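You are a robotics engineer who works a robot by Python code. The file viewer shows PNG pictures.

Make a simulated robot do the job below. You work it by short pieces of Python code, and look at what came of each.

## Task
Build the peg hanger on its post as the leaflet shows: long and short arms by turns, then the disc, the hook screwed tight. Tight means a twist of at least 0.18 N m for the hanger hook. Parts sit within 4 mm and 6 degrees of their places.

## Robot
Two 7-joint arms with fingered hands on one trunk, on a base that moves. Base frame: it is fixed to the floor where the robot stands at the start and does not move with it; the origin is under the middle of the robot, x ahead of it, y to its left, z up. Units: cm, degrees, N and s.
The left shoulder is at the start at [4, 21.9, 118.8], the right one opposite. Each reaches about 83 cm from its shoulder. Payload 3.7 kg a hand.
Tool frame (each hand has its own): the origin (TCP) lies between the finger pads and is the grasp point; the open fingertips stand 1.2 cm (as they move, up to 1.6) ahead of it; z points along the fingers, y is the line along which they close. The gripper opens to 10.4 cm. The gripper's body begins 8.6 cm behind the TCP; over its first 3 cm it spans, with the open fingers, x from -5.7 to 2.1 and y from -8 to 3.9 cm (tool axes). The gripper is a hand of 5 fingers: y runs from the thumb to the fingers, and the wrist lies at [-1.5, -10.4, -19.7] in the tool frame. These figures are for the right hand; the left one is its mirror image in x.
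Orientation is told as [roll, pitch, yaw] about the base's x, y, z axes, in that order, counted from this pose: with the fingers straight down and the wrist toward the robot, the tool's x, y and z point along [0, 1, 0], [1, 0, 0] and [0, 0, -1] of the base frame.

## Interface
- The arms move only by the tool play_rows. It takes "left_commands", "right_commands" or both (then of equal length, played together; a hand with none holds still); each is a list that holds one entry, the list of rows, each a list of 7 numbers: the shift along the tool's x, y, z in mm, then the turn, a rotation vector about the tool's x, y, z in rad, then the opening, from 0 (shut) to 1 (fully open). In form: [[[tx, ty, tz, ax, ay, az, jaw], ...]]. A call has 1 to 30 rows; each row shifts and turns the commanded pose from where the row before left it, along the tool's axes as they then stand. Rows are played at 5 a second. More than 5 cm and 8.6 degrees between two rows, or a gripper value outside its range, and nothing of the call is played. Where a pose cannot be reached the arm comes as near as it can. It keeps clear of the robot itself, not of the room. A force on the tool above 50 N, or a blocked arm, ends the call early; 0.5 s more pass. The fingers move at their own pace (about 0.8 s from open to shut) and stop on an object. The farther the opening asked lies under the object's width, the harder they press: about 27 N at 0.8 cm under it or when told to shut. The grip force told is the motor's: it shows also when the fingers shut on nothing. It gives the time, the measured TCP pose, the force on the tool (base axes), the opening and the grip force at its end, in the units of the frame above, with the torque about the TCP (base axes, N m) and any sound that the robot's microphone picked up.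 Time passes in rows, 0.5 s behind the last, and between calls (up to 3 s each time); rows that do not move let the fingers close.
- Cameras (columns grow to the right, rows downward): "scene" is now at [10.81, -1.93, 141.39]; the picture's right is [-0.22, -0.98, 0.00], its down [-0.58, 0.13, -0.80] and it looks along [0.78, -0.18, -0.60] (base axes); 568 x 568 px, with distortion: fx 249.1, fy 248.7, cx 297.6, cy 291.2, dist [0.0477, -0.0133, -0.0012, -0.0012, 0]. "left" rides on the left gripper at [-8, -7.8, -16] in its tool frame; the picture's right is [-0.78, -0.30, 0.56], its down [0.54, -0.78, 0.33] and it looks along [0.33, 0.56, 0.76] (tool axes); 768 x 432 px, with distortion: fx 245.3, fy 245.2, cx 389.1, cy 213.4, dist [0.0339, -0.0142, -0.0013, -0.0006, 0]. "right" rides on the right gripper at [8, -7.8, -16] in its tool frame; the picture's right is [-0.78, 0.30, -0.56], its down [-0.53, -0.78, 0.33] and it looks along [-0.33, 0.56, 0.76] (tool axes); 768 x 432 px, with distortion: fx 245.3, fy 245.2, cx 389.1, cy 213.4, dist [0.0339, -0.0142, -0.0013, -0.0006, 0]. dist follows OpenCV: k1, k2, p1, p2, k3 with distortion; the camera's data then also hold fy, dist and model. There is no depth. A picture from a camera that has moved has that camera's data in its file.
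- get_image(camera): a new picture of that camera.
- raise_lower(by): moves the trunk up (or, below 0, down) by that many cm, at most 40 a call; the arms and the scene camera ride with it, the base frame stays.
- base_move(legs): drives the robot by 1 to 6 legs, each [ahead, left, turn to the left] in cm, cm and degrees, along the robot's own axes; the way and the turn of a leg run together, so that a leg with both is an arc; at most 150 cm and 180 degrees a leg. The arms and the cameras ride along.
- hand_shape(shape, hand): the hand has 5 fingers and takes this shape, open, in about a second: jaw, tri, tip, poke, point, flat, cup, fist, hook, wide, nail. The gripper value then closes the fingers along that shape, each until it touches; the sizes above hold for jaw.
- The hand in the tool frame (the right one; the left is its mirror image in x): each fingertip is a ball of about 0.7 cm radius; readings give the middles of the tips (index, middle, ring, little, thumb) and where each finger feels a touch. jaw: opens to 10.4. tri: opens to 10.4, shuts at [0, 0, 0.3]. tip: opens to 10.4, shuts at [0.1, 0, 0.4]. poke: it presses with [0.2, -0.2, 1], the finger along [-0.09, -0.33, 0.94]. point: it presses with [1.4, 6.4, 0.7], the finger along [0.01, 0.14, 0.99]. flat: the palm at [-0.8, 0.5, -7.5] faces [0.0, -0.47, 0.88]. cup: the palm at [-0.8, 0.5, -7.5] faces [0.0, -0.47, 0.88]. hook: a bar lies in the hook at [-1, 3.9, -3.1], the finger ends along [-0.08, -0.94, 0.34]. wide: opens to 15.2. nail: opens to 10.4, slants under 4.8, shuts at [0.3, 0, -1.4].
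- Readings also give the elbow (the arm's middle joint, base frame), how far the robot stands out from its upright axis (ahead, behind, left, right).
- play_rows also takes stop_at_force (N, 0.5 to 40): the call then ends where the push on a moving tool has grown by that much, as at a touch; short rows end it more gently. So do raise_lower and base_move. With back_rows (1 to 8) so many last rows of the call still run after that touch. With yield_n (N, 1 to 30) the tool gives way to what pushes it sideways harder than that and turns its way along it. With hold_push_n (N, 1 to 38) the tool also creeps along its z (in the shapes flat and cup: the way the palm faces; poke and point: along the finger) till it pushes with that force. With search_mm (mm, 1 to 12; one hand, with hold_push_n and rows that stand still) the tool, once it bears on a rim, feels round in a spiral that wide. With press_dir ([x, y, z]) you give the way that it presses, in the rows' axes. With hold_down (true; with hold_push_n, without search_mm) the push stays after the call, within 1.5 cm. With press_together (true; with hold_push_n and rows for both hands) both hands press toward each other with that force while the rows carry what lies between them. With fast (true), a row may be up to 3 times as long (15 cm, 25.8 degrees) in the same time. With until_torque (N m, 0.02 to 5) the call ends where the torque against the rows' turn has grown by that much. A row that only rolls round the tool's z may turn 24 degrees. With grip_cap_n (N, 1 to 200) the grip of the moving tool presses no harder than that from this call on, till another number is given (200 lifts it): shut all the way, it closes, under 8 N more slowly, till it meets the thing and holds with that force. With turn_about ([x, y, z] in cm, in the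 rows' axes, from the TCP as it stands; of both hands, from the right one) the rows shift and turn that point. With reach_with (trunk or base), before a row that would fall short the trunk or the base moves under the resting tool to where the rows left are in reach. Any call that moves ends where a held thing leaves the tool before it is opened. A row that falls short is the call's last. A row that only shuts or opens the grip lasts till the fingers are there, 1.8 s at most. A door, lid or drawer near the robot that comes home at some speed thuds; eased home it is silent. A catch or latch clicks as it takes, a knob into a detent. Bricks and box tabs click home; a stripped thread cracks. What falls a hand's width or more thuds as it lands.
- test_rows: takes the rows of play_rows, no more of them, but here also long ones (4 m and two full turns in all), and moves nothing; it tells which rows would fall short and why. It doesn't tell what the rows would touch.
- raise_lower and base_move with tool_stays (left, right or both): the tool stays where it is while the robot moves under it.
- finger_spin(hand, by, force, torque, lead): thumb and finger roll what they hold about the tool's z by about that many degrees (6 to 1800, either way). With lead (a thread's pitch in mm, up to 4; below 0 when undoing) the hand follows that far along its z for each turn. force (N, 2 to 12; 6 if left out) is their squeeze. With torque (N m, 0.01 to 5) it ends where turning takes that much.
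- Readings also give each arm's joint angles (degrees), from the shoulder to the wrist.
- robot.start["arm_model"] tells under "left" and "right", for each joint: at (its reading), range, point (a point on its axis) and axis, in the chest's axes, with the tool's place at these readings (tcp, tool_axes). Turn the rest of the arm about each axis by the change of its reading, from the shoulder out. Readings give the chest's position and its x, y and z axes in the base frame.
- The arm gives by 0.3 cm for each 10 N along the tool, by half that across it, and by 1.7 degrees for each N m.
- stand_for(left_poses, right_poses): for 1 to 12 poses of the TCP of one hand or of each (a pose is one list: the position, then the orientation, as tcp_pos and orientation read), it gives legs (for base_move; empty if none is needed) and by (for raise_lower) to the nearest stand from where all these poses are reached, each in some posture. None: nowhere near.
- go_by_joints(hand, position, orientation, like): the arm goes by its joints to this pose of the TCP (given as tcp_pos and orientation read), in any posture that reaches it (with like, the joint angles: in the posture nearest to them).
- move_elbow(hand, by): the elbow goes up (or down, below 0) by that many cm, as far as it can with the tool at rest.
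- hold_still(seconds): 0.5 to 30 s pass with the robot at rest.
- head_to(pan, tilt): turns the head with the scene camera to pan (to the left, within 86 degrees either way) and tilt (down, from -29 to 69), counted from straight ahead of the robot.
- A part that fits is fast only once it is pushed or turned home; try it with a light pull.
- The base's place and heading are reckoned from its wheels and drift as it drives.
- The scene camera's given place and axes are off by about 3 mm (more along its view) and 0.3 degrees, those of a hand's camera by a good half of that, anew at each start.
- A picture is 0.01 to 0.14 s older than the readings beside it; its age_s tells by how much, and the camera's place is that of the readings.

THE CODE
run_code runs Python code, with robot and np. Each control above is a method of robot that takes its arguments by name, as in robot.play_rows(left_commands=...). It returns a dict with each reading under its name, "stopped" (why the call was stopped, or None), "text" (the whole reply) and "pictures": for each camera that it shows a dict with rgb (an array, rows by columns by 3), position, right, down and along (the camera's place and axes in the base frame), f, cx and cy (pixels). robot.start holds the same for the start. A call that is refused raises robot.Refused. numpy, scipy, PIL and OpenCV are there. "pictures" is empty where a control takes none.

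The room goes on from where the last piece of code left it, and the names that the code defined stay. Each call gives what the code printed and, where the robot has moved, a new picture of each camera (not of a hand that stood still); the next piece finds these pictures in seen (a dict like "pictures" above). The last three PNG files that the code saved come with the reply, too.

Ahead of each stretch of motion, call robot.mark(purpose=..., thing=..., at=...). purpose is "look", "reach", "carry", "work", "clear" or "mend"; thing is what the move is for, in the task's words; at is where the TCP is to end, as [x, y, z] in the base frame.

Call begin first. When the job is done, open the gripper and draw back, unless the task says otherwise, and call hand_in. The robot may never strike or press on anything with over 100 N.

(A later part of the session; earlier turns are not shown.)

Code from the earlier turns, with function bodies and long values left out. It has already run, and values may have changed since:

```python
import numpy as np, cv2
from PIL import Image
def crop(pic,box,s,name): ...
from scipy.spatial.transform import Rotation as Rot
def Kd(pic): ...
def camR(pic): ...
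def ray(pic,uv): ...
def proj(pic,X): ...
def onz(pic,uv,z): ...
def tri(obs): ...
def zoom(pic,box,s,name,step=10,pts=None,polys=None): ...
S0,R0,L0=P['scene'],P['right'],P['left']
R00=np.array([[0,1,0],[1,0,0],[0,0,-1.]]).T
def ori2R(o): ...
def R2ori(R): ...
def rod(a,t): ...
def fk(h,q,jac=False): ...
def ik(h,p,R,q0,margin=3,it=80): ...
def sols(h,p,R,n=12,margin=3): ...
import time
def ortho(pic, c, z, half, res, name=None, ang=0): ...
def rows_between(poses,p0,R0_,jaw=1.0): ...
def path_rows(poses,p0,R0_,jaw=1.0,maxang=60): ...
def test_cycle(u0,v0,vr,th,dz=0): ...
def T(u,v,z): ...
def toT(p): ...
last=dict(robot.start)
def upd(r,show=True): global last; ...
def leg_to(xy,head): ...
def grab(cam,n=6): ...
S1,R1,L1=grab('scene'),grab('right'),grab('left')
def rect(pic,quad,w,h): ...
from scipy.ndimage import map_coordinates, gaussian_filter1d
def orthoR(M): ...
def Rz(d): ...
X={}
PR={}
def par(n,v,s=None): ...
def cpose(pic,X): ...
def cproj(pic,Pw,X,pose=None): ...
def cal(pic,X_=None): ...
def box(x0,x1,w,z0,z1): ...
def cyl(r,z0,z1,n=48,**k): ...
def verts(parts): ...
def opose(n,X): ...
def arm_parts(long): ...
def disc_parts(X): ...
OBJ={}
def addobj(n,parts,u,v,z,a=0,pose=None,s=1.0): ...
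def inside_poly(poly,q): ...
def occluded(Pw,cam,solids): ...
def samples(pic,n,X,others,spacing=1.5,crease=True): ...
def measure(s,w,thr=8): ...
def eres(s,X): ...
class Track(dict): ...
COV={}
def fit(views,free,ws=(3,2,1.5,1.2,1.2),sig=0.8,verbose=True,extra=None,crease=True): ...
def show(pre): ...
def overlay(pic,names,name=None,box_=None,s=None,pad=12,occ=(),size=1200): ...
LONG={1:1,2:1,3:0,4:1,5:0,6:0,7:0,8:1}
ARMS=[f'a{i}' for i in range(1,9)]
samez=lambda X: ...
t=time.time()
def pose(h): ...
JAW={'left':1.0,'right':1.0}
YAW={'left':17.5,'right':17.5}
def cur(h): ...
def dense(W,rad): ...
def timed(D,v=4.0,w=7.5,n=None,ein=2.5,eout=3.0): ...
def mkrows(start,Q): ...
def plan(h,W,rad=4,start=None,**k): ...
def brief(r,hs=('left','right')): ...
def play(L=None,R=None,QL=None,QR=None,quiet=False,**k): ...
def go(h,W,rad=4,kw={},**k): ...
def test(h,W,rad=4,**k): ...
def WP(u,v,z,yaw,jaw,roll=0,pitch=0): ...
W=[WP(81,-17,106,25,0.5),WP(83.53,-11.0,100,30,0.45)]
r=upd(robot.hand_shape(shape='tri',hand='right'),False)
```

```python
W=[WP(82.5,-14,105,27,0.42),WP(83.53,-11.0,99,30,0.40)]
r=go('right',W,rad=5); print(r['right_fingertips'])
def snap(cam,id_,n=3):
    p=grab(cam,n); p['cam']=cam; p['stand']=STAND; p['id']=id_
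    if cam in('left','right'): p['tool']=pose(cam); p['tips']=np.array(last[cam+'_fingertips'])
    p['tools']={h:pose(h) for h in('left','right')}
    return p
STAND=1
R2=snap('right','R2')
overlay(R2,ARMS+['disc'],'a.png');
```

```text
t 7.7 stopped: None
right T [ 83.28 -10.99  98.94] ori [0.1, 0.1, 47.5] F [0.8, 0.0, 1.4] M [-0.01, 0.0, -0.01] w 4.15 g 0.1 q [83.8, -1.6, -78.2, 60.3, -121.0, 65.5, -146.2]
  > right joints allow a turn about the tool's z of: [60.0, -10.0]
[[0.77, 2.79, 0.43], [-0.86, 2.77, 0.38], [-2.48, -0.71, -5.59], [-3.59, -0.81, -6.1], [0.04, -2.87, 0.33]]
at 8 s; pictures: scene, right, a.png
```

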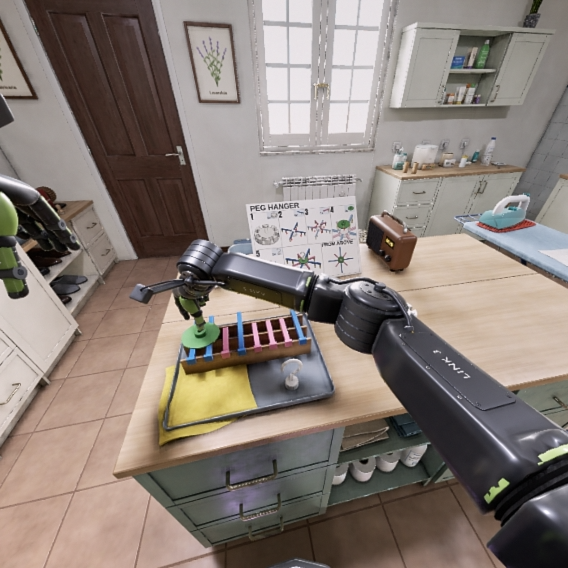

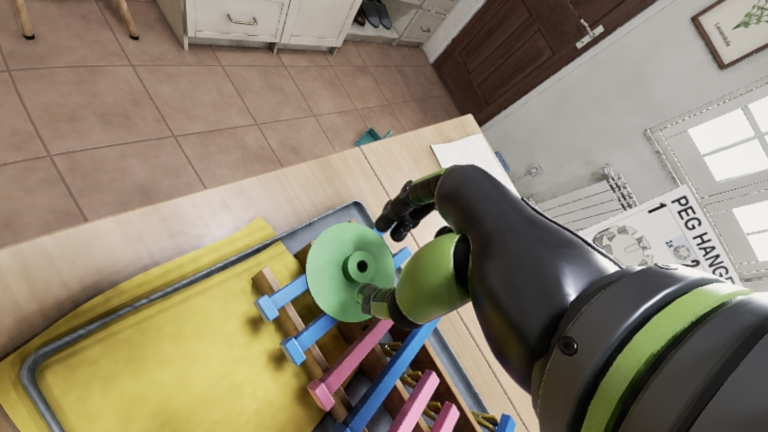

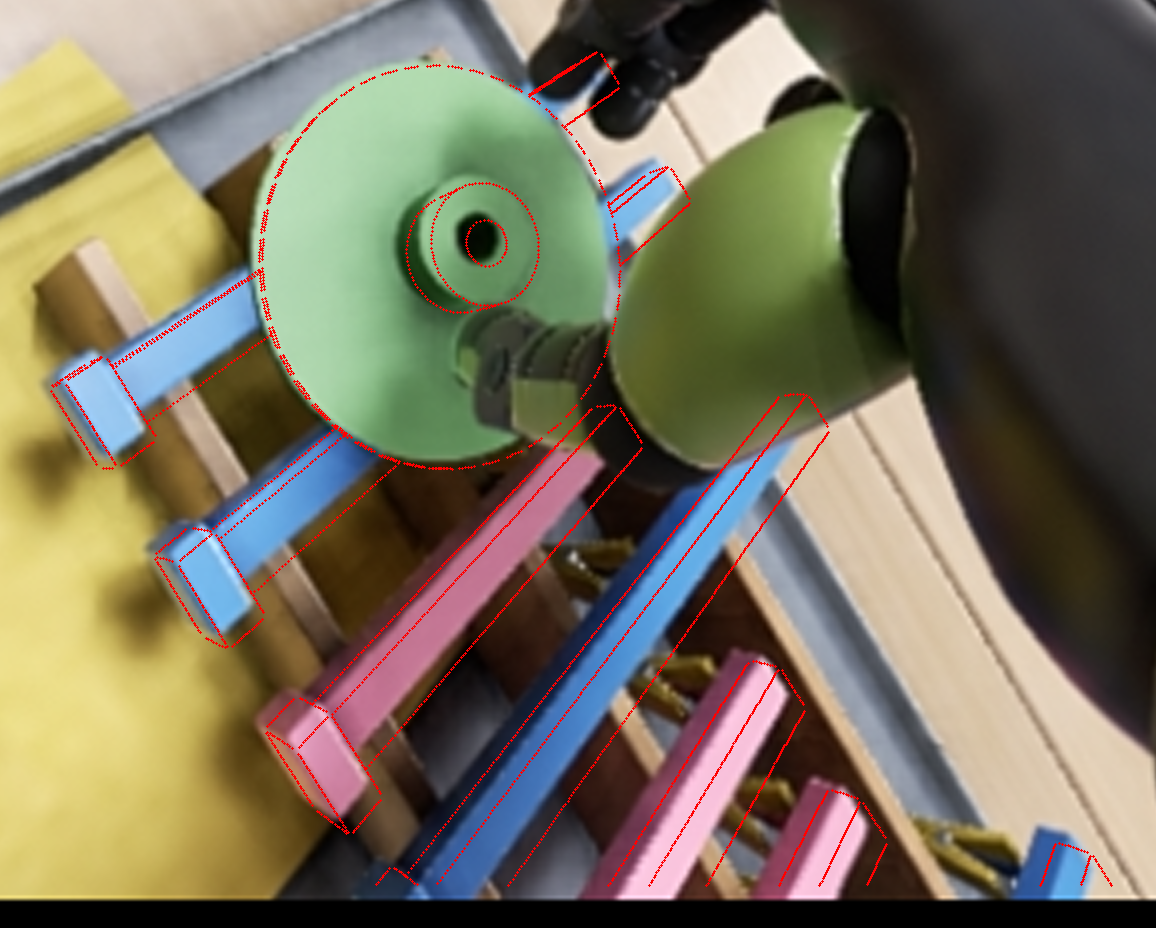

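```python
def picpar(p,st=0.04,sr=0.07):
    for k in 'xyz': par(f"{p['id']}.t{k}",0,st); par(f"{p['id']}.r{k}",0,sr)
def handmask(p):
    m=np.zeros(p['rgb'].shape[:2],np.uint8)
    f=(lambda P_:P_) if p['cam']=='right' else (lambda P_:[(2*389.1-u,v) for u,v in P_])
    cv2.fillPoly(m,[np.array(f([(432,165),(480,158),(620,255),(768,280),(768,432),(530,432),(520,390),(480,340),(465,310),(420,330),(400,332),(385,320),(388,285),(400,255),(430,232),(436,210)]),np.int32)],1)
    t,R=p['tool']; tips=p['tips']
    uv=cproj(p,tips@R.T+t,X)
    for i,b in ((0,[(410,185),(440,172)]),(1,[(420,205),(440,195)]),(4,[(385,303),(405,305)])):
        pts=np.array([uv[i]]+f(b)); 
        for a,c in zip(pts[:-1],pts[1:]): cv2.line(m,tuple(int(x) for x in a),tuple(int(x) for x in c),1,27 if i!=4 else 32)
    p['mask']=cv2.dilate(m,np.ones((5,5),np.uint8))>0
for p,i in ((R1,'R1'),(L1,'L1'),(S1,'S1')): p['id']=i; picpar(p)
picpar(R2); handmask(R2)
V1=[(p,ARMS+['disc']) for p in (R1,L1,S1,R2)]
S=fit(V1,lambda k:True,extra=[samez],ws=(3,2.5,2,1.5,1.2,1.2))
show(['scene','left','right','R2','h','b','L','d','a1','a8'])
overlay(R2,ARMS+['disc'],'a.png');
print(toT(pose('right')[0]))
```

```text
right R1 1519 mad 0.18 | left L1 1383 mad 0.19 | scene S1 667 mad 0.20 | right R2 678 mad 0.25 | 
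scene.tx=0.17(0.19) scene.rx=0.16(0.19) scene.ty=-0.07(0.21) scene.ry=0.10(0.17) scene.tz=0.26(0.16) scene.rz=0.09(0.15)
left.tx=-0.09(0.12) left.rx=0.09(0.12) left.ty=0.00(0.12) left.ry=-0.10(0.12) left.tz=-0.19(0.15) left.rz=-0.14(0.11)
right.tx=-0.07(0.12) right.rx=0.53(0.10) right.ty=0.34(0.11) right.ry=-0.09(0.09) right.tz=0.21(0.16) right.rz=0.18(0.09)
R2.tx=0.03(0.04) R2.rx=0.02(0.07) R2.ty=-0.01(0.04) R2.ry=-0.03(0.07) R2.tz=-0.03(0.04) R2.rz=-0.12(0.06)
hT=0.74(0.01) hW=1.77(0.02) hD=1.18(0.04) hU=0.60(0.02)
bW=1.18(0.01) bH=1.05(0.01)
LL=14.55(0.05) LS=9.08(0.04) L1.tx=-0.00(0.04) L1.rx=0.00(0.07) L1.ty=0.00(0.04) L1.ry=-0.03(0.07) L1.tz=0.01(0.04) L1.rz=0.02(0.07)
dR=4.56(0.01) dT=0.15(0.03) dB=1.35(0.01) dH=1.39(0.04) dh=0.51(0.02) disc.u=83.35(0.16) disc.v=-10.90(0.12) disc.z=94.19(0.17) disc.a=0.00(0.01) disc.p=0.14(0.30) disc.r=-0.18(0.31)
a1.u=75.76(0.14) a1.v=-9.38(0.11) a1.z=94.18(0.17) a1.a=0.20(0.15)
a8.u=75.81(0.15) a8.v=-35.69(0.12) a8.z=94.18(0.17) a8.a=0.93(0.14)
[ 83.27555541 -10.98548002  98.94      ]
at 8 s; pictures: a.png
```

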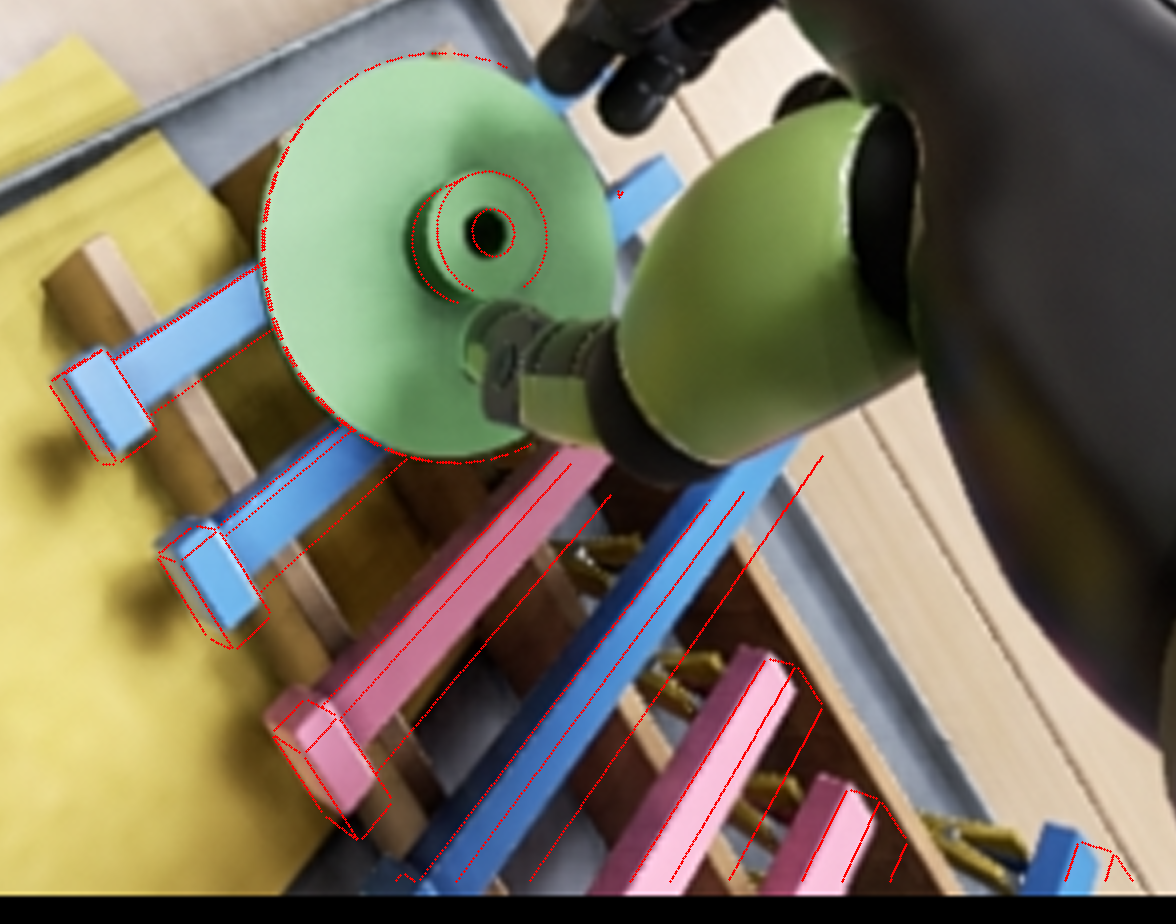

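```python
def coarse(ss,rng_=7):
    pic=ss[0]['pic']
    if '_g' not in pic:
        f=cv2.GaussianBlur(pic['rgb'].astype(np.float32),(0,0),0.8); pic['_g']=(cv2.Sobel(f,-1,1,0)/8,cv2.Sobel(f,-1,0,1)/8)
    q=np.vstack([s['q'] for s in ss]); tg=np.vstack([s['tg'] for s in ss]); nr=np.stack([tg[:,1],-tg[:,0]],-1)
    best=(-1,None)
    for du in np.arange(-rng_,rng_+.1,0.5):
        for dv in np.arange(-rng_,rng_+.1,0.5):
            mx=(q[:,0]+du).astype(np.float32)[None];my=(q[:,1]+dv).astype(np.float32)[None]
            gx=cv2.remap(pic['_g'][0],mx,my,cv2.INTER_LINEAR)[0];gy=cv2.remap(pic['_g'][1],mx,my,cv2.INTER_LINEAR)[0]
            sc=np.sqrt(np.linalg.norm(gx*nr[:,:1]+gy*nr[:,1:],axis=1)).mean()
            if sc>best[0]: best=(sc,np.array([du,dv]))
    return best[1]
_samples=samples; COARSE={}
def samples(pic,n,X,others,spacing=1.5,crease=True):
    s=_samples(pic,n,X,others,spacing,crease)
    key=pic.get('id')
    if key in COARSE and n not in COARSE[key][1] and len(s['I'])>15:
        d=coarse([s],COARSE[key][0]); s['q']=s['q']+d; COARSE[key][1].add(n); print(key,n,d,end='; ')
    return s
for k in X:
    if k.split('.')[0] in('scene','left','right','R2'): X[k]=0
S=fit([(p,ARMS+['disc']) for p in (R1,L1,S1)],lambda k:k.split('.')[0] in('scene','left','right') or k[-2:] in('.u','.v','.z'),extra=[samez],ws=(3,2.5,2,1.5))
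COARSE={'R2':(6,set())}
S=fit(V1,lambda k:True,extra=[samez],ws=(2,2,1.5,1.2,1.2)); COARSE={}
show(['scene','left','right','R2','h','b','L','d','a1','a8'])
overlay(R2,ARMS+['disc'],'a.png');
```

```text
right R1 1520 mad 0.18 | left L1 1397 mad 0.19 | scene S1 668 mad 0.19 | 
R2 a1 [-1.  -3.5]; R2 a2 [-1.5 -4.5]; R2 a3 [-2.5 -5. ]; R2 a4 [-3.5 -5. ]; R2 a5 [-5.  -4.5]; R2 a6 [-5.5 -4.5]; R2 a8 [-6.  -5.5]; R2 disc [-1.5 -2. ]; right R1 1518 mad 0.18 | left L1 1380 mad 0.19 | scene S1 663 mad 0.20 | right R2 1147 mad 0.19 | 
scene.tx=0.24(0.19) scene.rx=0.16(0.19) scene.ty=-0.01(0.21) scene.ry=0.23(0.17) scene.tz=0.17(0.16) scene.rz=0.09(0.15)
left.tx=-0.11(0.12) left.rx=0.20(0.12) left.ty=0.03(0.12) left.ry=-0.05(0.12) left.tz=-0.03(0.15) left.rz=-0.22(0.11)
right.tx=0.02(0.11) right.rx=0.32(0.10) right.ty=0.18(0.11) right.ry=0.42(0.08) right.tz=-0.07(0.16) right.rz=-0.12(0.09)
R2.tx=0.01(0.04) R2.rx=-0.03(0.06) R2.ty=-0.00(0.04) R2.ry=-0.12(0.06) R2.tz=0.01(0.04) R2.rz=-0.06(0.06)
hT=0.73(0.01) hW=1.77(0.01) hD=1.18(0.03) hU=0.65(0.02)
bW=1.19(0.01) bH=1.08(0.01)
LL=14.74(0.05) LS=9.17(0.03) L1.tx=-0.00(0.04) L1.rx=-0.01(0.07) L1.ty=0.01(0.04) L1.ry=-0.05(0.07) L1.tz=0.00(0.04) L1.rz=0.01(0.07)
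dR=4.60(0.01) dT=0.22(0.03) dB=1.38(0.01) dH=1.50(0.03) dh=0.52(0.02) disc.u=83.66(0.16) disc.v=-11.01(0.12) disc.z=93.70(0.17) disc.a=0.00(0.01) disc.p=0.25(0.28) disc.r=-0.20(0.27)
a1.u=75.98(0.14) a1.v=-9.43(0.11) a1.z=93.68(0.17) a1.a=0.17(0.15)
a8.u=76.07(0.15) a8.v=-36.00(0.12) a8.z=93.67(0.17) a8.a=0.83(0.14)
at 8 s; pictures: a.png
```

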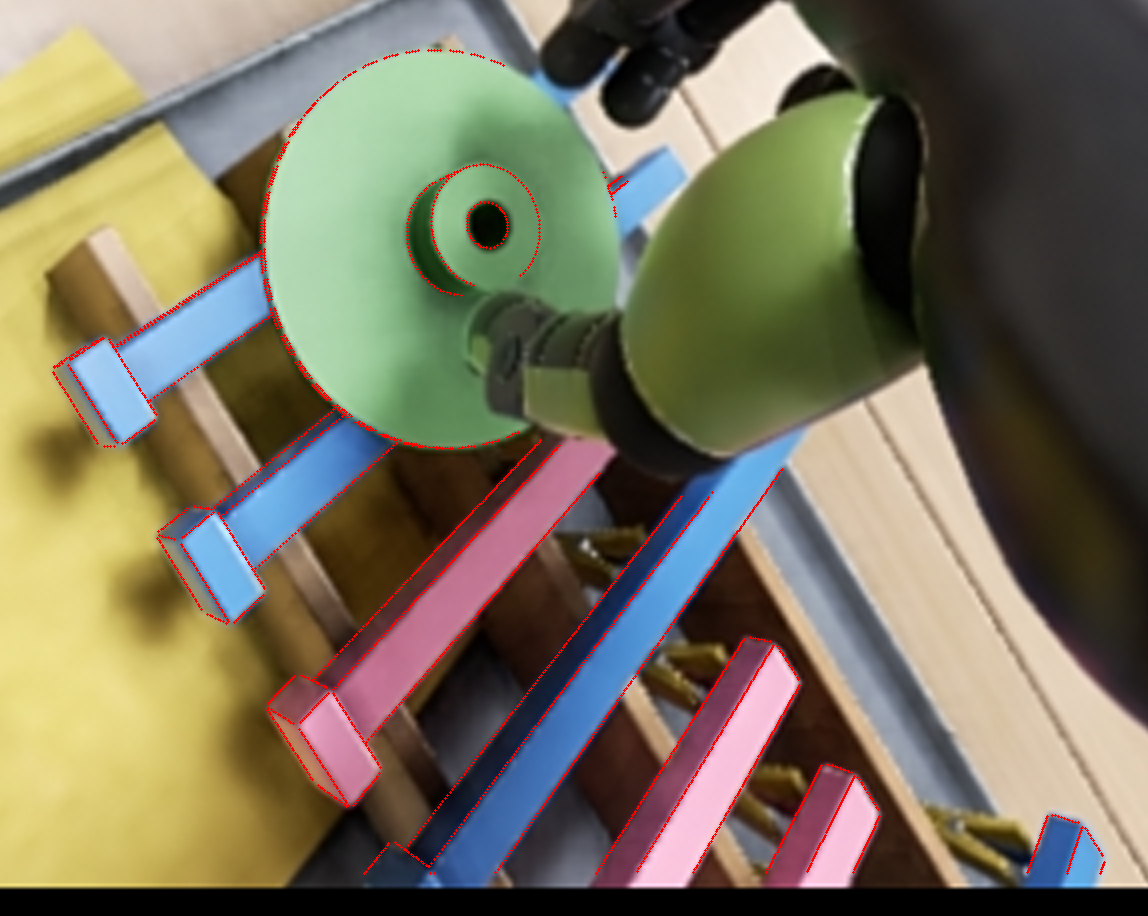

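```python
rows,Q=plan('right',[WP(83.66,-11.0,95.2,30,0.40)],v=1.0)
r=play(R=rows,QR=Q,stop_at_force=5)
if not r['stopped']:
    r=play(R=[[0,0,0,0,0,0,0.15]]); print(r['right_fingertips'])
```

```text
t 10.0 stopped: None
right T [ 83.75 -10.99  95.31] ori [0.1, 0.2, 47.5] F [-0.4, -0.3, -0.4] M [0.03, -0.03, 0.02] w 4.15 g 0.2 q [83.5, -1.7, -86.1, 58.1, -118.0, 58.4, -144.5]
  > right joints allow a turn about the tool's z of: [50.0, -10.0]
t 11.1 stopped: None
right T [ 83.72 -10.97  95.29] ori [0.1, 0.2, 47.5] F [0.2, -0.1, 0.1] M [0.0, 0.01, 0.02] w 2.11 g 23.0 q [83.5, -1.7, -86.1, 58.1, -118.0, 58.4, -144.5]
  > left_mean force: [0.01, 0.08, 0.02]
  > right_mean force: [0.07, -0.26, 0.38]
  > right_touch: [[0.55, 1.37, 0.36], [-0.8, 1.39, 0.29], -, -, [0.16, -1.11, 0.15]]
  > right joints allow a turn about the tool's z of: [50.0, -10.0]
[[0.91, 1.87, 0.37], [-0.94, 1.79, 0.32], [-2.47, -0.75, -6.0], [-3.69, -0.75, -6.63], [0.15, -1.58, 0.24]]
at 11 s; pictures: scene, right
```

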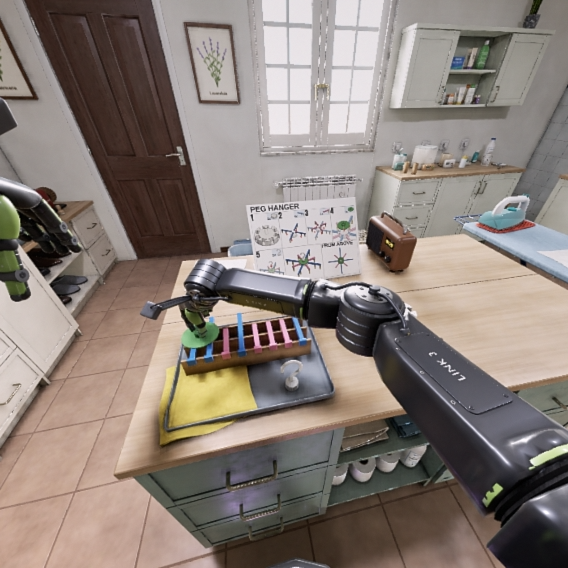

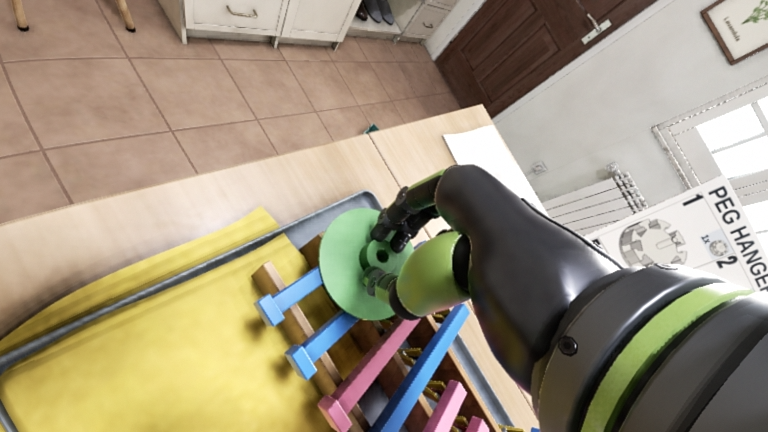

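```python
R3=snap('right','R3'); picpar(R3); handmask(R3)
addobj('disc2',disc_parts,X['disc.u'],X['disc.v'],X['disc.z'],s=0.3); par('disc2.p',0,3);par('disc2.r',0,3); PR['disc2.a']=(0,0.01)
COARSE={'R3':(4,set())}
fit([(R3,ARMS+['disc2'])],lambda k:k.startswith(('R3','disc2'))); COARSE={}
show(['disc2','R3'])
t_,R_=R3['tool']; dp,dRm=opose('disc2',X); print('disc in tool',(R_.T@(dp-t_)).round(2),(R_.T@dRm[:,2]).round(3))
overlay(R3,['a1','a2','disc2'],'a.png',size=900)
zoom(R3,(600,180,768,300),7,'b.png',step=0)
zoom(S1,(345,290,440,370),12,'c.png')
```

```text
R3 a1 [-2.5  3. ]; R3 a2 [-2.5  4. ]; R3 a3 [-2.  4.]; R3 a4 [-1.  2.]; R3 a5 [-1.5  3. ]; R3 a6 [-1.5  3. ]; R3 disc2 [ 2.5 -3.5]; right R3 1105 mad 0.23 | 
disc2.u=84.11(0.03) disc2.v=-10.83(0.02) disc2.z=93.83(0.09) disc2.a=-0.00(0.01) disc2.p=0.07(0.92) disc2.r=-0.97(1.02)
R3.tx=0.10(0.02) R3.rx=0.09(0.05) R3.ty=0.13(0.02) R3.ry=-0.27(0.05) R3.tz=0.04(0.02) R3.rz=-0.08(0.04)
disc in tool [-0.08  0.41  1.46] [ 0.016  0.006 -1.   ]
at 11 s; pictures: a.png, b.png, c.png
```

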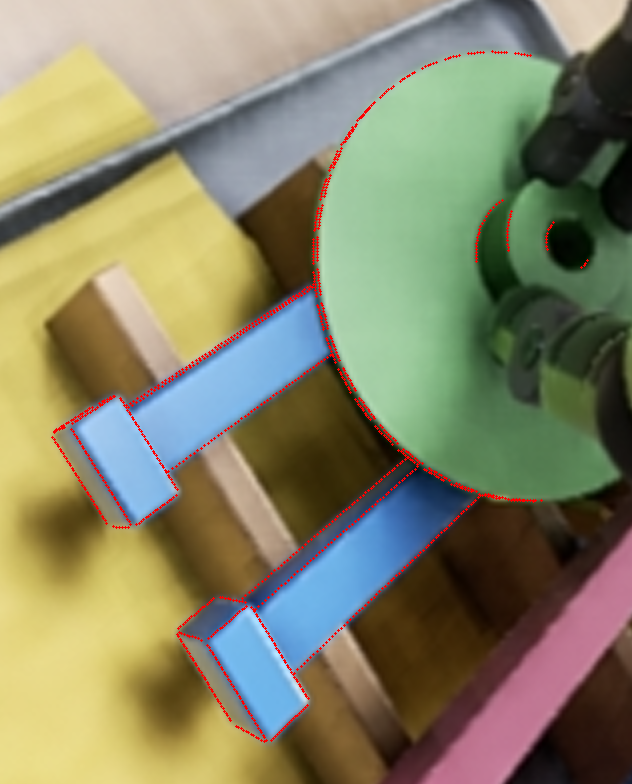

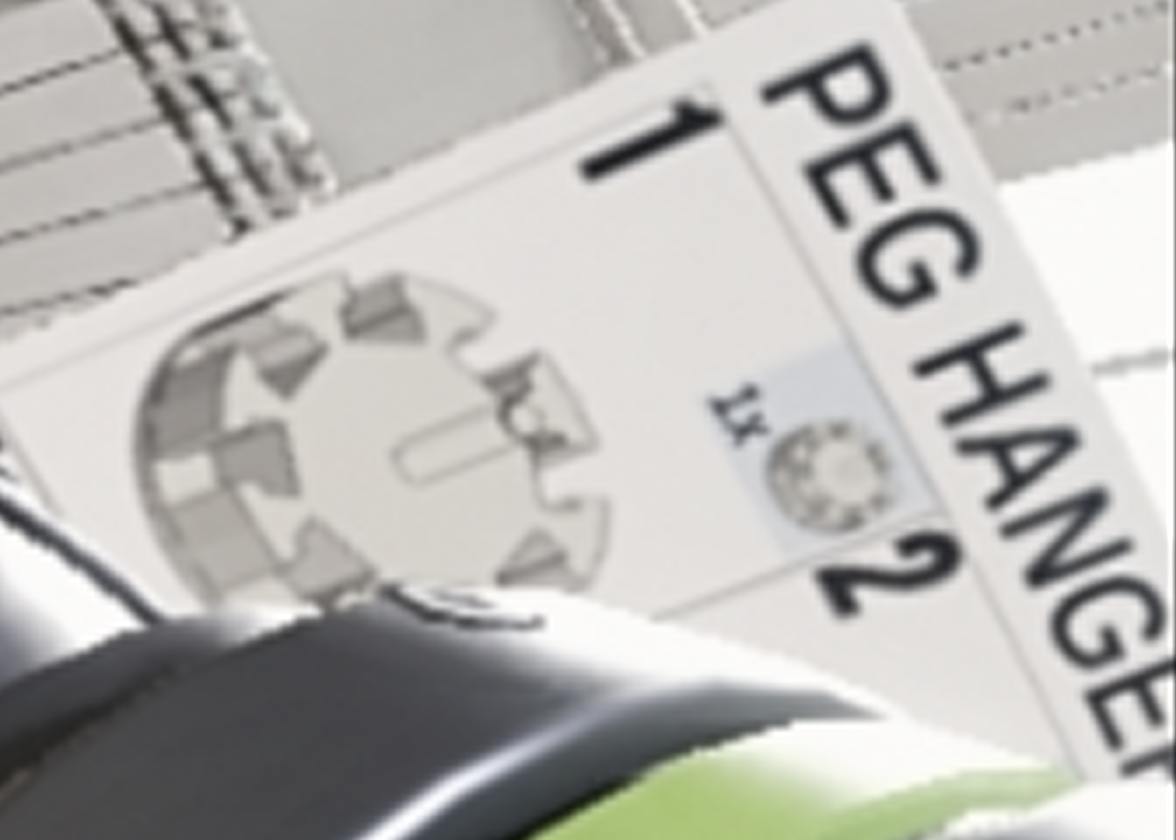

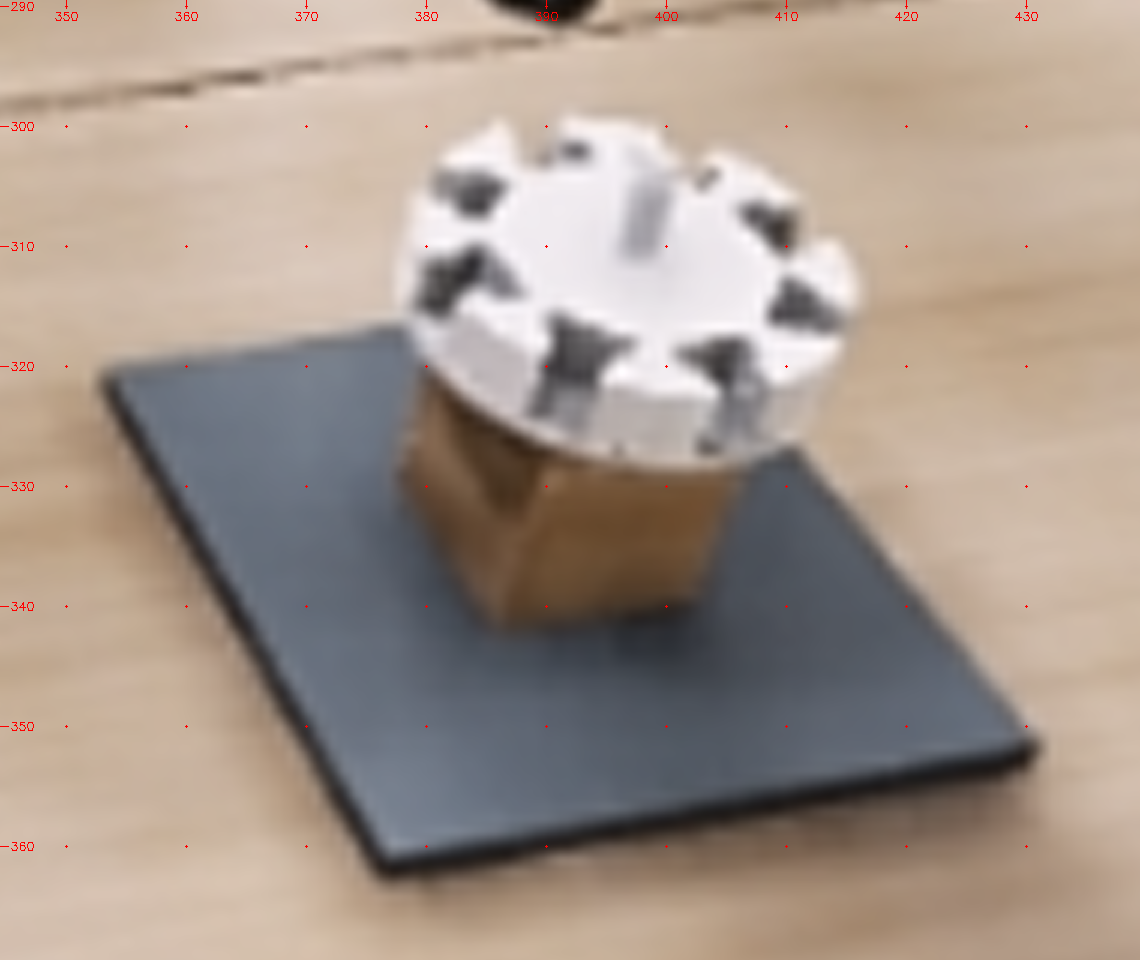

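```python
R1['tool']=(np.array([79.51,-24.3,117.96]),ori2R([0.1,0,17.5])); R0['tool']=(np.array(robot.start['right_tcp_pos']),ori2R(robot.start['right_orientation']))
for p in (R0,R1,R2,R3):
    t_,R_=p['tool']; Rc=R_.T@orthoR(camR(p))
    print((R_.T@(p['position']-t_)).round(2),Rot.from_matrix(Rc).as_euler('xyz',degrees=True).round(2))
ps=[robot.get_image(camera='right') for _ in range(2)]
print(ps[0].keys()); 
for p in ps: print(p['text']); print({k:v for k,v in p['pictures']['right'].items() if k!='rgb'})
print({k:v for k,v in seen['right'].items() if k!='rgb'})
# free pose fits of each near picture
for p,nm in ((R2,ARMS),(R3,ARMS)):
    Xs=dict(X); PRs=dict(PR); picpar(p,0.5,1.0)
    COARSE={p['id']:(6,set())}
    fit([(p,nm,['disc'])],lambda k:k.startswith(p['id']+'.')); COARSE={}; show(p['id']+'.')
    X.update(Xs); PR.update(PRs)
```

```text
[  8.08  -7.61 -16.01] [ 23.5   33.82 159.15]
[  7.96  -7.65 -16.04] [ 23.39  33.89 159.  ]
[  8.07  -7.61 -16.04] [ 23.55  33.88 159.09]
[  7.94  -7.78 -16.05] [ 23.58  33.77 159.13]
dict_keys(['stopped', 'text', 'taken', 'pictures'])
taken
{'position': array([ 72.12,  14.22, 111.38]), 'right': array([ 0.7748, -0.3057,  0.5534]), 'down': array([-0.1324, -0.9343, -0.3308]), 'along': array([ 0.6182,  0.183 , -0.7644]), 'f': 245.3, 'cx': 389.1, 'cy': 213.4, 'fy': 245.2, 'dist': array([ 0.0339, -0.0142, -0.0013, -0.0006,  0.    ]), 'model': 'radial', 'age_s': 0.04}
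taken
{'position': array([ 72.12,  14.22, 111.38]), 'right': array([ 0.7748, -0.3057,  0.5534]), 'down': array([-0.1324, -0.9343, -0.3308]), 'along': array([ 0.6182,  0.183 , -0.7644]), 'f': 245.3, 'cx': 389.1, 'cy': 213.4, 'fy': 245.2, 'dist': array([ 0.0339, -0.0142, -0.0013, -0.0006,  0.    ]), 'model': 'radial', 'age_s': 0.04}
{'position': array([ 72.12,  14.22, 111.38]), 'right': array([ 0.7748, -0.3057,  0.5534]), 'down': array([-0.1324, -0.9343, -0.3308]), 'along': array([ 0.6182,  0.183 , -0.7644]), 'f': 245.3, 'cx': 389.1, 'cy': 213.4, 'fy': 245.2, 'dist': array([ 0.0339, -0.0142, -0.0013, -0.0006,  0.    ]), 'model': 'radial', 'age_s': 0.04}
R2 a1 [-0.5  0. ]; R2 a2 [-0.5  0. ]; R2 a3 [-0.5  0. ]; R2 a4 [-1.5  1. ]; R2 a5 [-0.5 -0.5]; R2 a6 [-1.  0.]; R2 a8 [-1.  -0.5]; right R2 962 mad 0.18 | 
R2.tx=-0.12(0.05) R2.rx=0.18(0.14) R2.ty=-0.09(0.05) R2.ry=-0.51(0.12) R2.tz=-0.06(0.03) R2.rz=-0.06(0.05)
R3 a1 [-2.5  3. ]; R3 a2 [-2.5  4. ]; R3 a3 [-2.  4.]; R3 a4 [-1.  2.]; R3 a5 [-1.5  3. ]; R3 a6 [-1.5  3. ]; right R3 953 mad 0.21 | 
R3.tx=-0.05(0.03) R3.rx=0.26(0.13) R3.ty=0.07(0.04) R3.ry=-0.78(0.10) R3.tz=-0.06(0.03) R3.rz=-0.05(0.05)
at 11 s; pictures: none, as the robot has not moved
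```

```python
for p in (R1,L1,S1,R2,R3): picpar(p,0.08,0.12)
for p,i in ((R0,'R0'),(L0,'L0'),(S0,'S0')): p['id']=i; picpar(p,0.08,0.12)
for k,s in (('x',2),('y',2),('z',0.05),('h',1)): par('st0.'+k,0,s)
COARSE={'R0':(6,set()),'L0':(6,set()),'S0':(6,set())}
_c=coarse
def coarse_pic(pic,names,rng_=8):
    return _c([_samples(pic,n,X,names) for n in names],rng_)
COARSE={}
for p in (R0,L0,S0): print(coarse_pic(p,ARMS+['disc']))
```

```text
[ 0.5 -0.5]
[1. 1.]
[-0.5  0. ]
at 11 s; pictures: none, as the robot has not moved
```

```python
V1=[(p,ARMS+['disc']) for p in (R1,L1,S1,R2,R0,L0,S0)]+[(R3,ARMS,['disc2'])]
fit(V1,lambda k:not k.startswith('disc2'),extra=[samez],ws=(2,1.5,1.2,1.2))
show(['scene','left','right','R2.','R3.','st0','h','b','L','d','a1','a8'])
Xp,res=tri([(cal(S1),(397.5,310)),(cal(S0),(336.3,248.5)),(cal(R0),(429.5,139.5))]); print('hub',toT(Xp),res)
Xp,res=tri([(cal(S1),(353,321)),(cal(S0),(307.5,266)),(cal(R0),(389.3,125.5)),(cal(R1),(361,235))]); print('plate',toT(Xp),res)
Xp,res=tri([(cal(S1),(376.3,361)),(cal(S0),(329.5,283.5)),(cal(R0),(385.8,169)),(cal(R1),(330,302.5))]); print('plate',toT(Xp),res)
print([toT(onz(cal(S1),uv,Xp[2])).round(1) for uv in ((431,351),(411,327))])
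print('table edge',[toT(onz(cal(S1),uv,86.5)).round(1) for uv in ((113,473),(345,423),(560,378))])
W=[WP(83.7,-11,103,30,0.15),WP(76,-40,111,30,0.15),WP(70,-62,110,25,0.15,roll=12)]
test('right',W,rad=6)
```

```text
right R1 1511 mad 0.18 | left L1 1376 mad 0.18 | scene S1 663 mad 0.19 | right R2 1153 mad 0.19 | right R0 717 mad 0.23 | left L0 832 mad 0.23 | scene S0 510 mad 0.18 | right R3 833 mad 0.19 | 
scene.tx=0.24(0.19) scene.rx=0.17(0.16) scene.ty=0.00(0.21) scene.ry=0.23(0.16) scene.tz=0.24(0.17) scene.rz=0.14(0.14)
left.tx=-0.10(0.12) left.rx=0.26(0.11) left.ty=0.01(0.12) left.ry=-0.10(0.12) left.tz=0.02(0.16) left.rz=-0.23(0.11)
right.tx=0.00(0.12) right.rx=0.26(0.10) right.ty=0.11(0.11) right.ry=0.46(0.09) right.tz=-0.04(0.16) right.rz=-0.09(0.10)
R2.tx=0.06(0.06) R2.rx=-0.06(0.09) R2.ty=-0.04(0.06) R2.ry=-0.17(0.09) R2.tz=0.02(0.05) R2.rz=-0.03(0.08)
R3.tx=-0.04(0.06) R3.rx=-0.03(0.10) R3.ty=0.06(0.06) R3.ry=-0.20(0.10) R3.tz=0.05(0.06) R3.rz=-0.20(0.09)
st0.x=0.10(0.13) st0.y=0.05(0.12) st0.z=-0.01(0.05) st0.h=-0.21(0.12)
hT=0.75(0.01) hW=1.77(0.01) hD=1.15(0.02) hU=0.62(0.02)
bW=1.19(0.01) bH=1.08(0.01)
LL=14.72(0.05) LS=9.14(0.03) L1.tx=-0.03(0.07) L1.rx=-0.05(0.09) L1.ty=0.01(0.07) L1.ry=-0.06(0.10) L1.tz=0.01(0.07) L1.rz=0.04(0.10) L0.tx=0.03(0.07) L0.rx=0.00(0.09) L0.ty=0.00(0.07) L0.ry=-0.12(0.09) L0.tz=0.00(0.07) L0.rz=-0.01(0.10)
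dR=4.59(0.02) dT=0.19(0.02) dB=1.37(0.01) dH=1.45(0.03) dh=0.50(0.02) disc.u=83.72(0.16) disc.v=-11.01(0.12) disc.z=93.78(0.17) disc.a=0.00(0.01) disc.p=0.33(0.25) disc.r=-0.26(0.25) disc2.u=84.11(0.03) disc2.v=-10.83(0.02) disc2.z=93.83(0.09) disc2.a=-0.00(0.01) disc2.p=0.07(0.92) disc2.r=-0.97(1.02)
a1.u=76.06(0.14) a1.v=-9.44(0.12) a1.z=93.74(0.17) a1.a=0.27(0.15)
a8.u=76.15(0.15) a8.v=-35.97(0.13) a8.z=93.74(0.17) a8.a=0.82(0.14)
hub [ 78.40291368 -63.05085587  96.54      ] [array([-0.7,  0.8]), array([-0.8,  0.1]), array([1.8, 0.5])]
plate [ 86.22463356 -55.17968709  87.16      ] [array([0.4, 0. ]), array([-0.3, -0.3]), array([-0.1,  0.5]), array([-0.2, -0.3])]
plate [ 70.53970827 -54.96964305  87.36      ] [array([ 0.4, -0.1]), array([-0.5,  0.2]), array([ 0.4, -0. ]), array([-0.2,  0.3])]
[array([ 70.4, -70.9,  87.4]), array([ 79.8, -71. ,  87.4])]
table edge [array([59.2,  3.4, 86.5]), array([ 57.8, -41.2,  86.5]), array([ 57. , -96.7,  86.5])]
18 rows: right hand would fall short: row 15, 16, 17, 18 (row 15: joint 7 at its end (1 is at the shoulder); short by 2.7 cm and 1.0 degrees; another posture of the arm reaches the last pose; with reach_with the robot looks for a place from which the rows are in reach)
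at 11 s; pictures: scene
```

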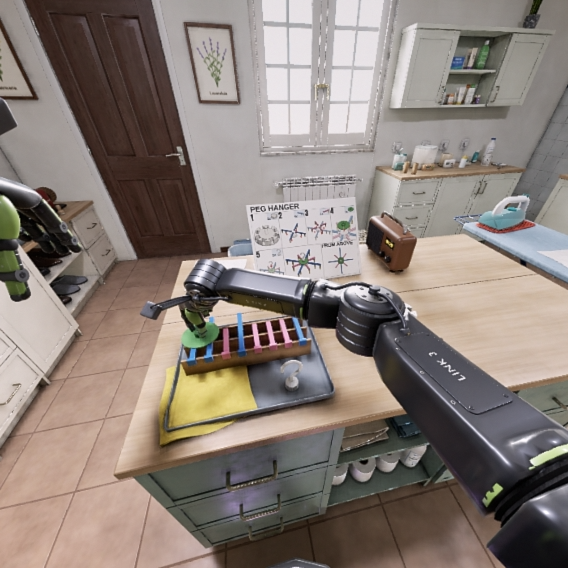

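```python
CAMT={}
for h,p in (('right',R1),('left',L0)):
    t_,R_=(p['tool'] if h=='right' else (np.array(robot.start['left_tcp_pos']),ori2R(robot.start['left_orientation'])))
    CAMT[h]=(R_.T@(p['position']-t_),R_.T@orthoR(camR(p)))
def viewfrom(h,w,pts):
    R_=ori2R(w[3:6]); return cproj(R1,np.array(pts),X,(w[:3]+R_@CAMT[h][0],R_@CAMT[h][1])).round(0)
def WPr(u,v,z,yaw,jaw,roll=0,pitch=0):
    R=Rz(17.4)@Rot.from_euler('x',roll,degrees=True).as_matrix()@Rot.from_euler('y',pitch,degrees=True).as_matrix()@Rz(yaw)@R00
    o=R2ori(R); o[2]+=360*np.round((yaw+17.4-o[2])/360); return np.r_[T(u,v,z),o,jaw]
for yaw,roll,z in ((10,15,108),(15,15,108),(0,20,108),(0,25,106),(15,0,110)):
    w=WPr(72,-60.5,z,yaw,0.15,roll)
    print(yaw,roll,viewfrom('right',w,[T(78.4-4.9,-63+32.7,96.5)]),end=' ')
    test('right',[WP(83.7,-11,103,30,0.15),WP(76,-40,111,20,0.15),w],rad=6)
print([toT(onz(cal(S1),uv,z)).round(1) for uv,z in (((212,547),0),((322,518),0),((440,483),0),((300,559),22),((300,559),28))])
print(toT(tri([(cal(R1),(100,334)),(cal(L1),(690,341))])[0]))
zoom(R1,(0,260,240,432),5,'a.png',step=20);zoom(L1,(560,290,768,432),5,'b.png',step=20)
```

```text
10 15 [[132. 138.]] 18 rows: every row is in reach
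15 15 [[154. 130.]] 18 rows: every row is in reach
0 20 [[112. 180.]] 18 rows: every row is in reach
0 25 [[124. 186.]] 18 rows: every row is in reach
15 0 [[111.  66.]] 18 rows: every row is in reach
[array([62.6,  2.5,  0. ]), array([ 60.9, -42.2,   0. ]), array([ 60.7, -98.8,   0. ]), array([ 48.9, -29.7,  22. ]), array([ 48.2, -29.4,  28. ])]
[ 52.87569446 -24.69188197  57.95      ]
at 11 s; pictures: scene, a.png, b.png
```

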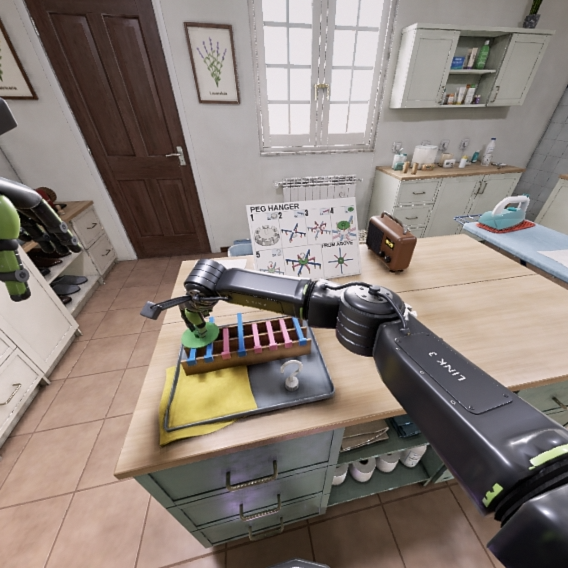

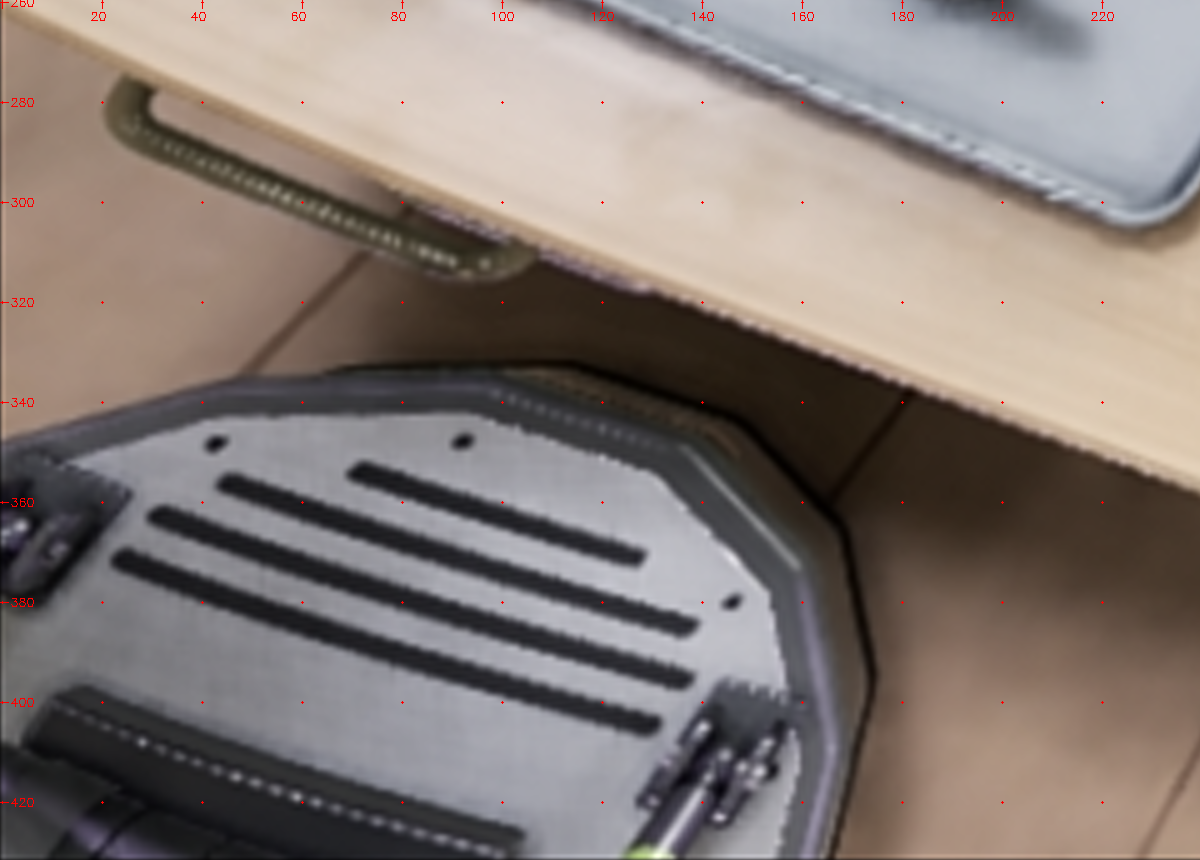

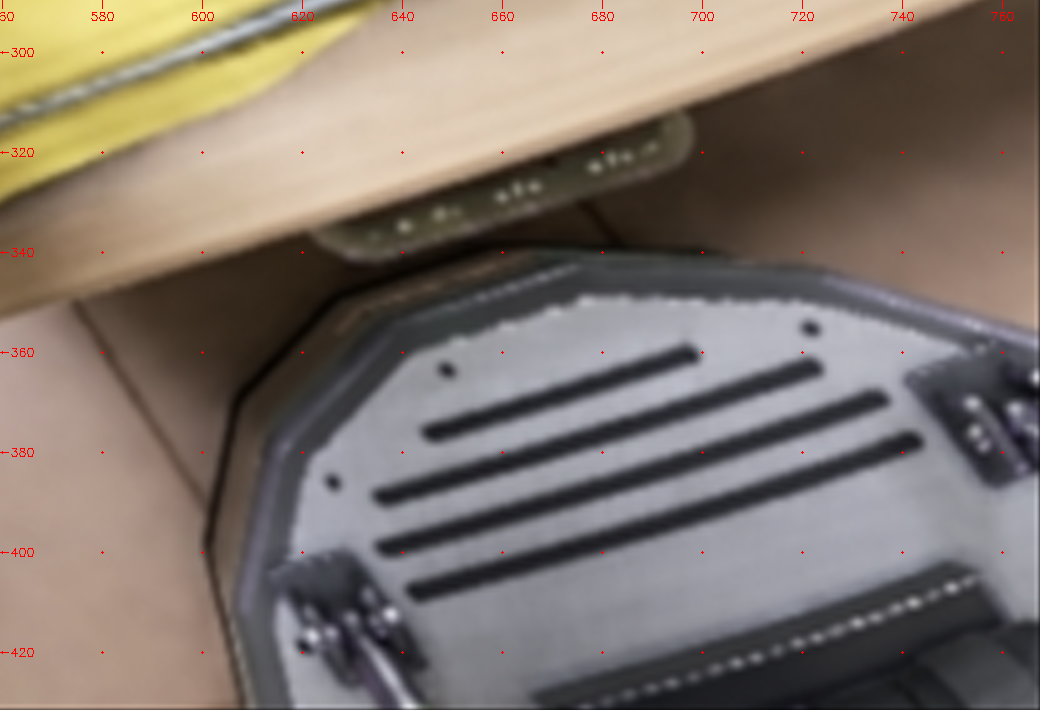

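```python
for nm,a,b in (('screw',(92,348),(649,363.5)),('screw2',(43,348.3),(626,386)),('corner',(113,332),(627,349)),('corner2',(148,343),(659,338.5)),('handle R',(97,313),(696,321))):
    Xp,res=tri([(cal(R1),a),(cal(L1),b)]); print(nm,toT(Xp).round(1),res)
robot.mark(purpose='carry',thing='disc',at=T(72,-60.5,108).round(1).tolist())
W=[WP(83.72,-10.97,104,30,0.15),WP(77,-40,111,18,0.15),WPr(72,-60.5,108,8,0.15,15)]
r=go('right',W,rad=6); print(r['right_fingertips'])
```

```text
screw [ 46.5 -19.3  25.2] [array([-0.5,  0.5]), array([-0.4, -0.5])]
screw2 [ 43.  -10.5  24.6] [array([-0.7,  0.7]), array([-0.4, -0.7])]
corner [ 50.  -18.1  10.2] [array([-0.6,  0.6]), array([-0.4, -0.6])]
corner2 [ 50.  -28.2   9.4] [array([-0.8,  0.9]), array([-0.7, -0.9])]
handle R [ 56.7 -24.8  70.9] [array([-2. ,  1.9]), array([-1.6, -1.9])]
t 15.9 stopped: None
right T [ 71.88 -60.29 107.98] ori [14.5, -2.1, 24.9] F [0.3, 0.3, -0.3] M [0.02, 0.0, -0.01] w 2.13 g 19.9 q [84.1, 80.9, -69.4, 100.9, -84.5, 63.3, -163.0]
  > right_touch: [[0.62, 1.4, 0.37], [-0.71, 1.4, 0.31], -, -, [0.15, -1.17, 0.22]]
  > right joints allow a turn about the tool's z of: [160.0, 0.0]
[[0.92, 1.7, 0.32], [-0.94, 1.79, 0.32], [-2.5, -0.42, -6.63], [-3.8, -0.57, -7.05], [-0.05, -1.67, 0.2]]
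at 16 s; pictures: scene, right
```

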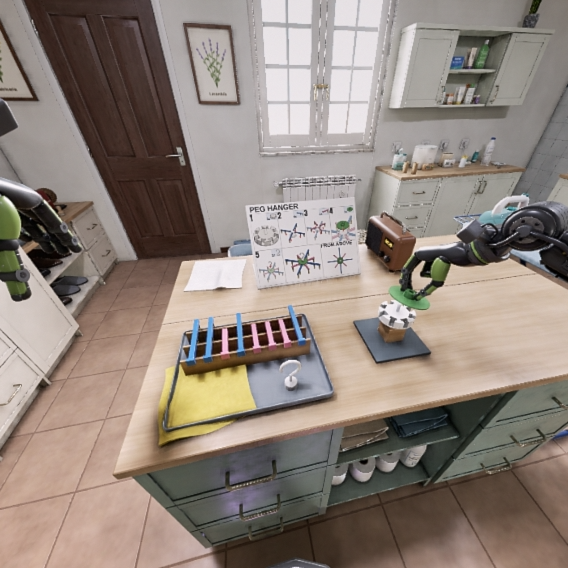

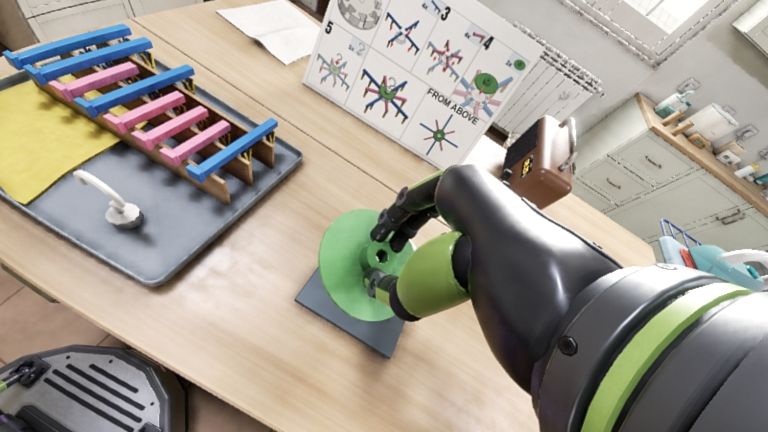

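```python
R4=snap('right','R4'); S4=snap('scene','S4')
rb=toT([*last['robot x, y, heading'][:2],0])[:2]; print(rb)
def test_cycle(u0,v0,i,th,grasp,dz=0):
    off=rb-np.array([u0,v0]); hub=np.array([78.4,-63.0])+off; rk=np.array([79.6,X[f'a{i}.v']])+off
    tgt=hub+6.8*np.array([np.cos(np.radians(th)),np.sin(np.radians(th))]); y0=-90 if grasp=='A' else 90
    ws=[WP(*rk,110-dz,y0/2,1),WP(*rk,102-dz,y0,1),WP(*rk,94-dz,y0,1),WP(*rk,103-dz,y0,1)]
    for s in (0.25,0.5,0.75,1): ws.append(WP(*(rk+(tgt-rk)*s),105-dz,y0+th*s,1))
    ws.append(WP(*tgt,95.8-dz,y0+th,1))
    r=robot.test_rows(left_commands=[mkrows(cur('left'),ws)])
    return r['text'].split('\n')[0].replace('left hand would fall short: ','')[:130]
for u0,v0 in ((29,-54),(29,-58)):
    print('stand',u0,v0)
    for i,th,g in ((8,0,'A'),(4,90,'A'),(1,90,'A'),(2,180,'A'),(1,-90,'B'),(3,45,'A'),(5,135,'A'),(6,-45,'B'),(7,-135,'B'),(3,-45,'B'),(2,-180,'B')):
        print(i,th,g,test_cycle(u0,v0,i,th,g))
```

```text
[ 23.13937661 -23.30609685]
stand 29 -54
8 0 A every row is in reach
4 90 A every row is in reach
1 90 A every row is in reach
2 180 A row 8 (row 8: the arm would meet the robot's body; short by 0.4 cm and 1.0 degrees; another posture of the arm reaches the last po
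1 -90 B every row is in reach
3 45 A every row is in reach
5 135 A every row is in reach
6 -45 B row 8, 9 (row 8: joint 2 at its end (1 is at the shoulder); short by 2.2 cm and 2.0 degrees; no clear posture reaches the last pos
7 -135 B every row is in reach
3 -45 B row 8, 9 (row 8: joint 2 at its end (1 is at the shoulder); short by 2.2 cm and 2.0 degrees; no clear posture reaches the last pos
2 -180 B every row is in reach
stand 29 -58
8 0 A every row is in reach
4 90 A every row is in reach
1 90 A every row is in reach
2 180 A every row is in reach
1 -90 B every row is in reach
3 45 A every row is in reach
5 135 A every row is in reach
6 -45 B every row is in reach
7 -135 B every row is in reach
3 -45 B every row is in reach
2 -180 B every row is in reach
at 16 s; pictures: scene
```

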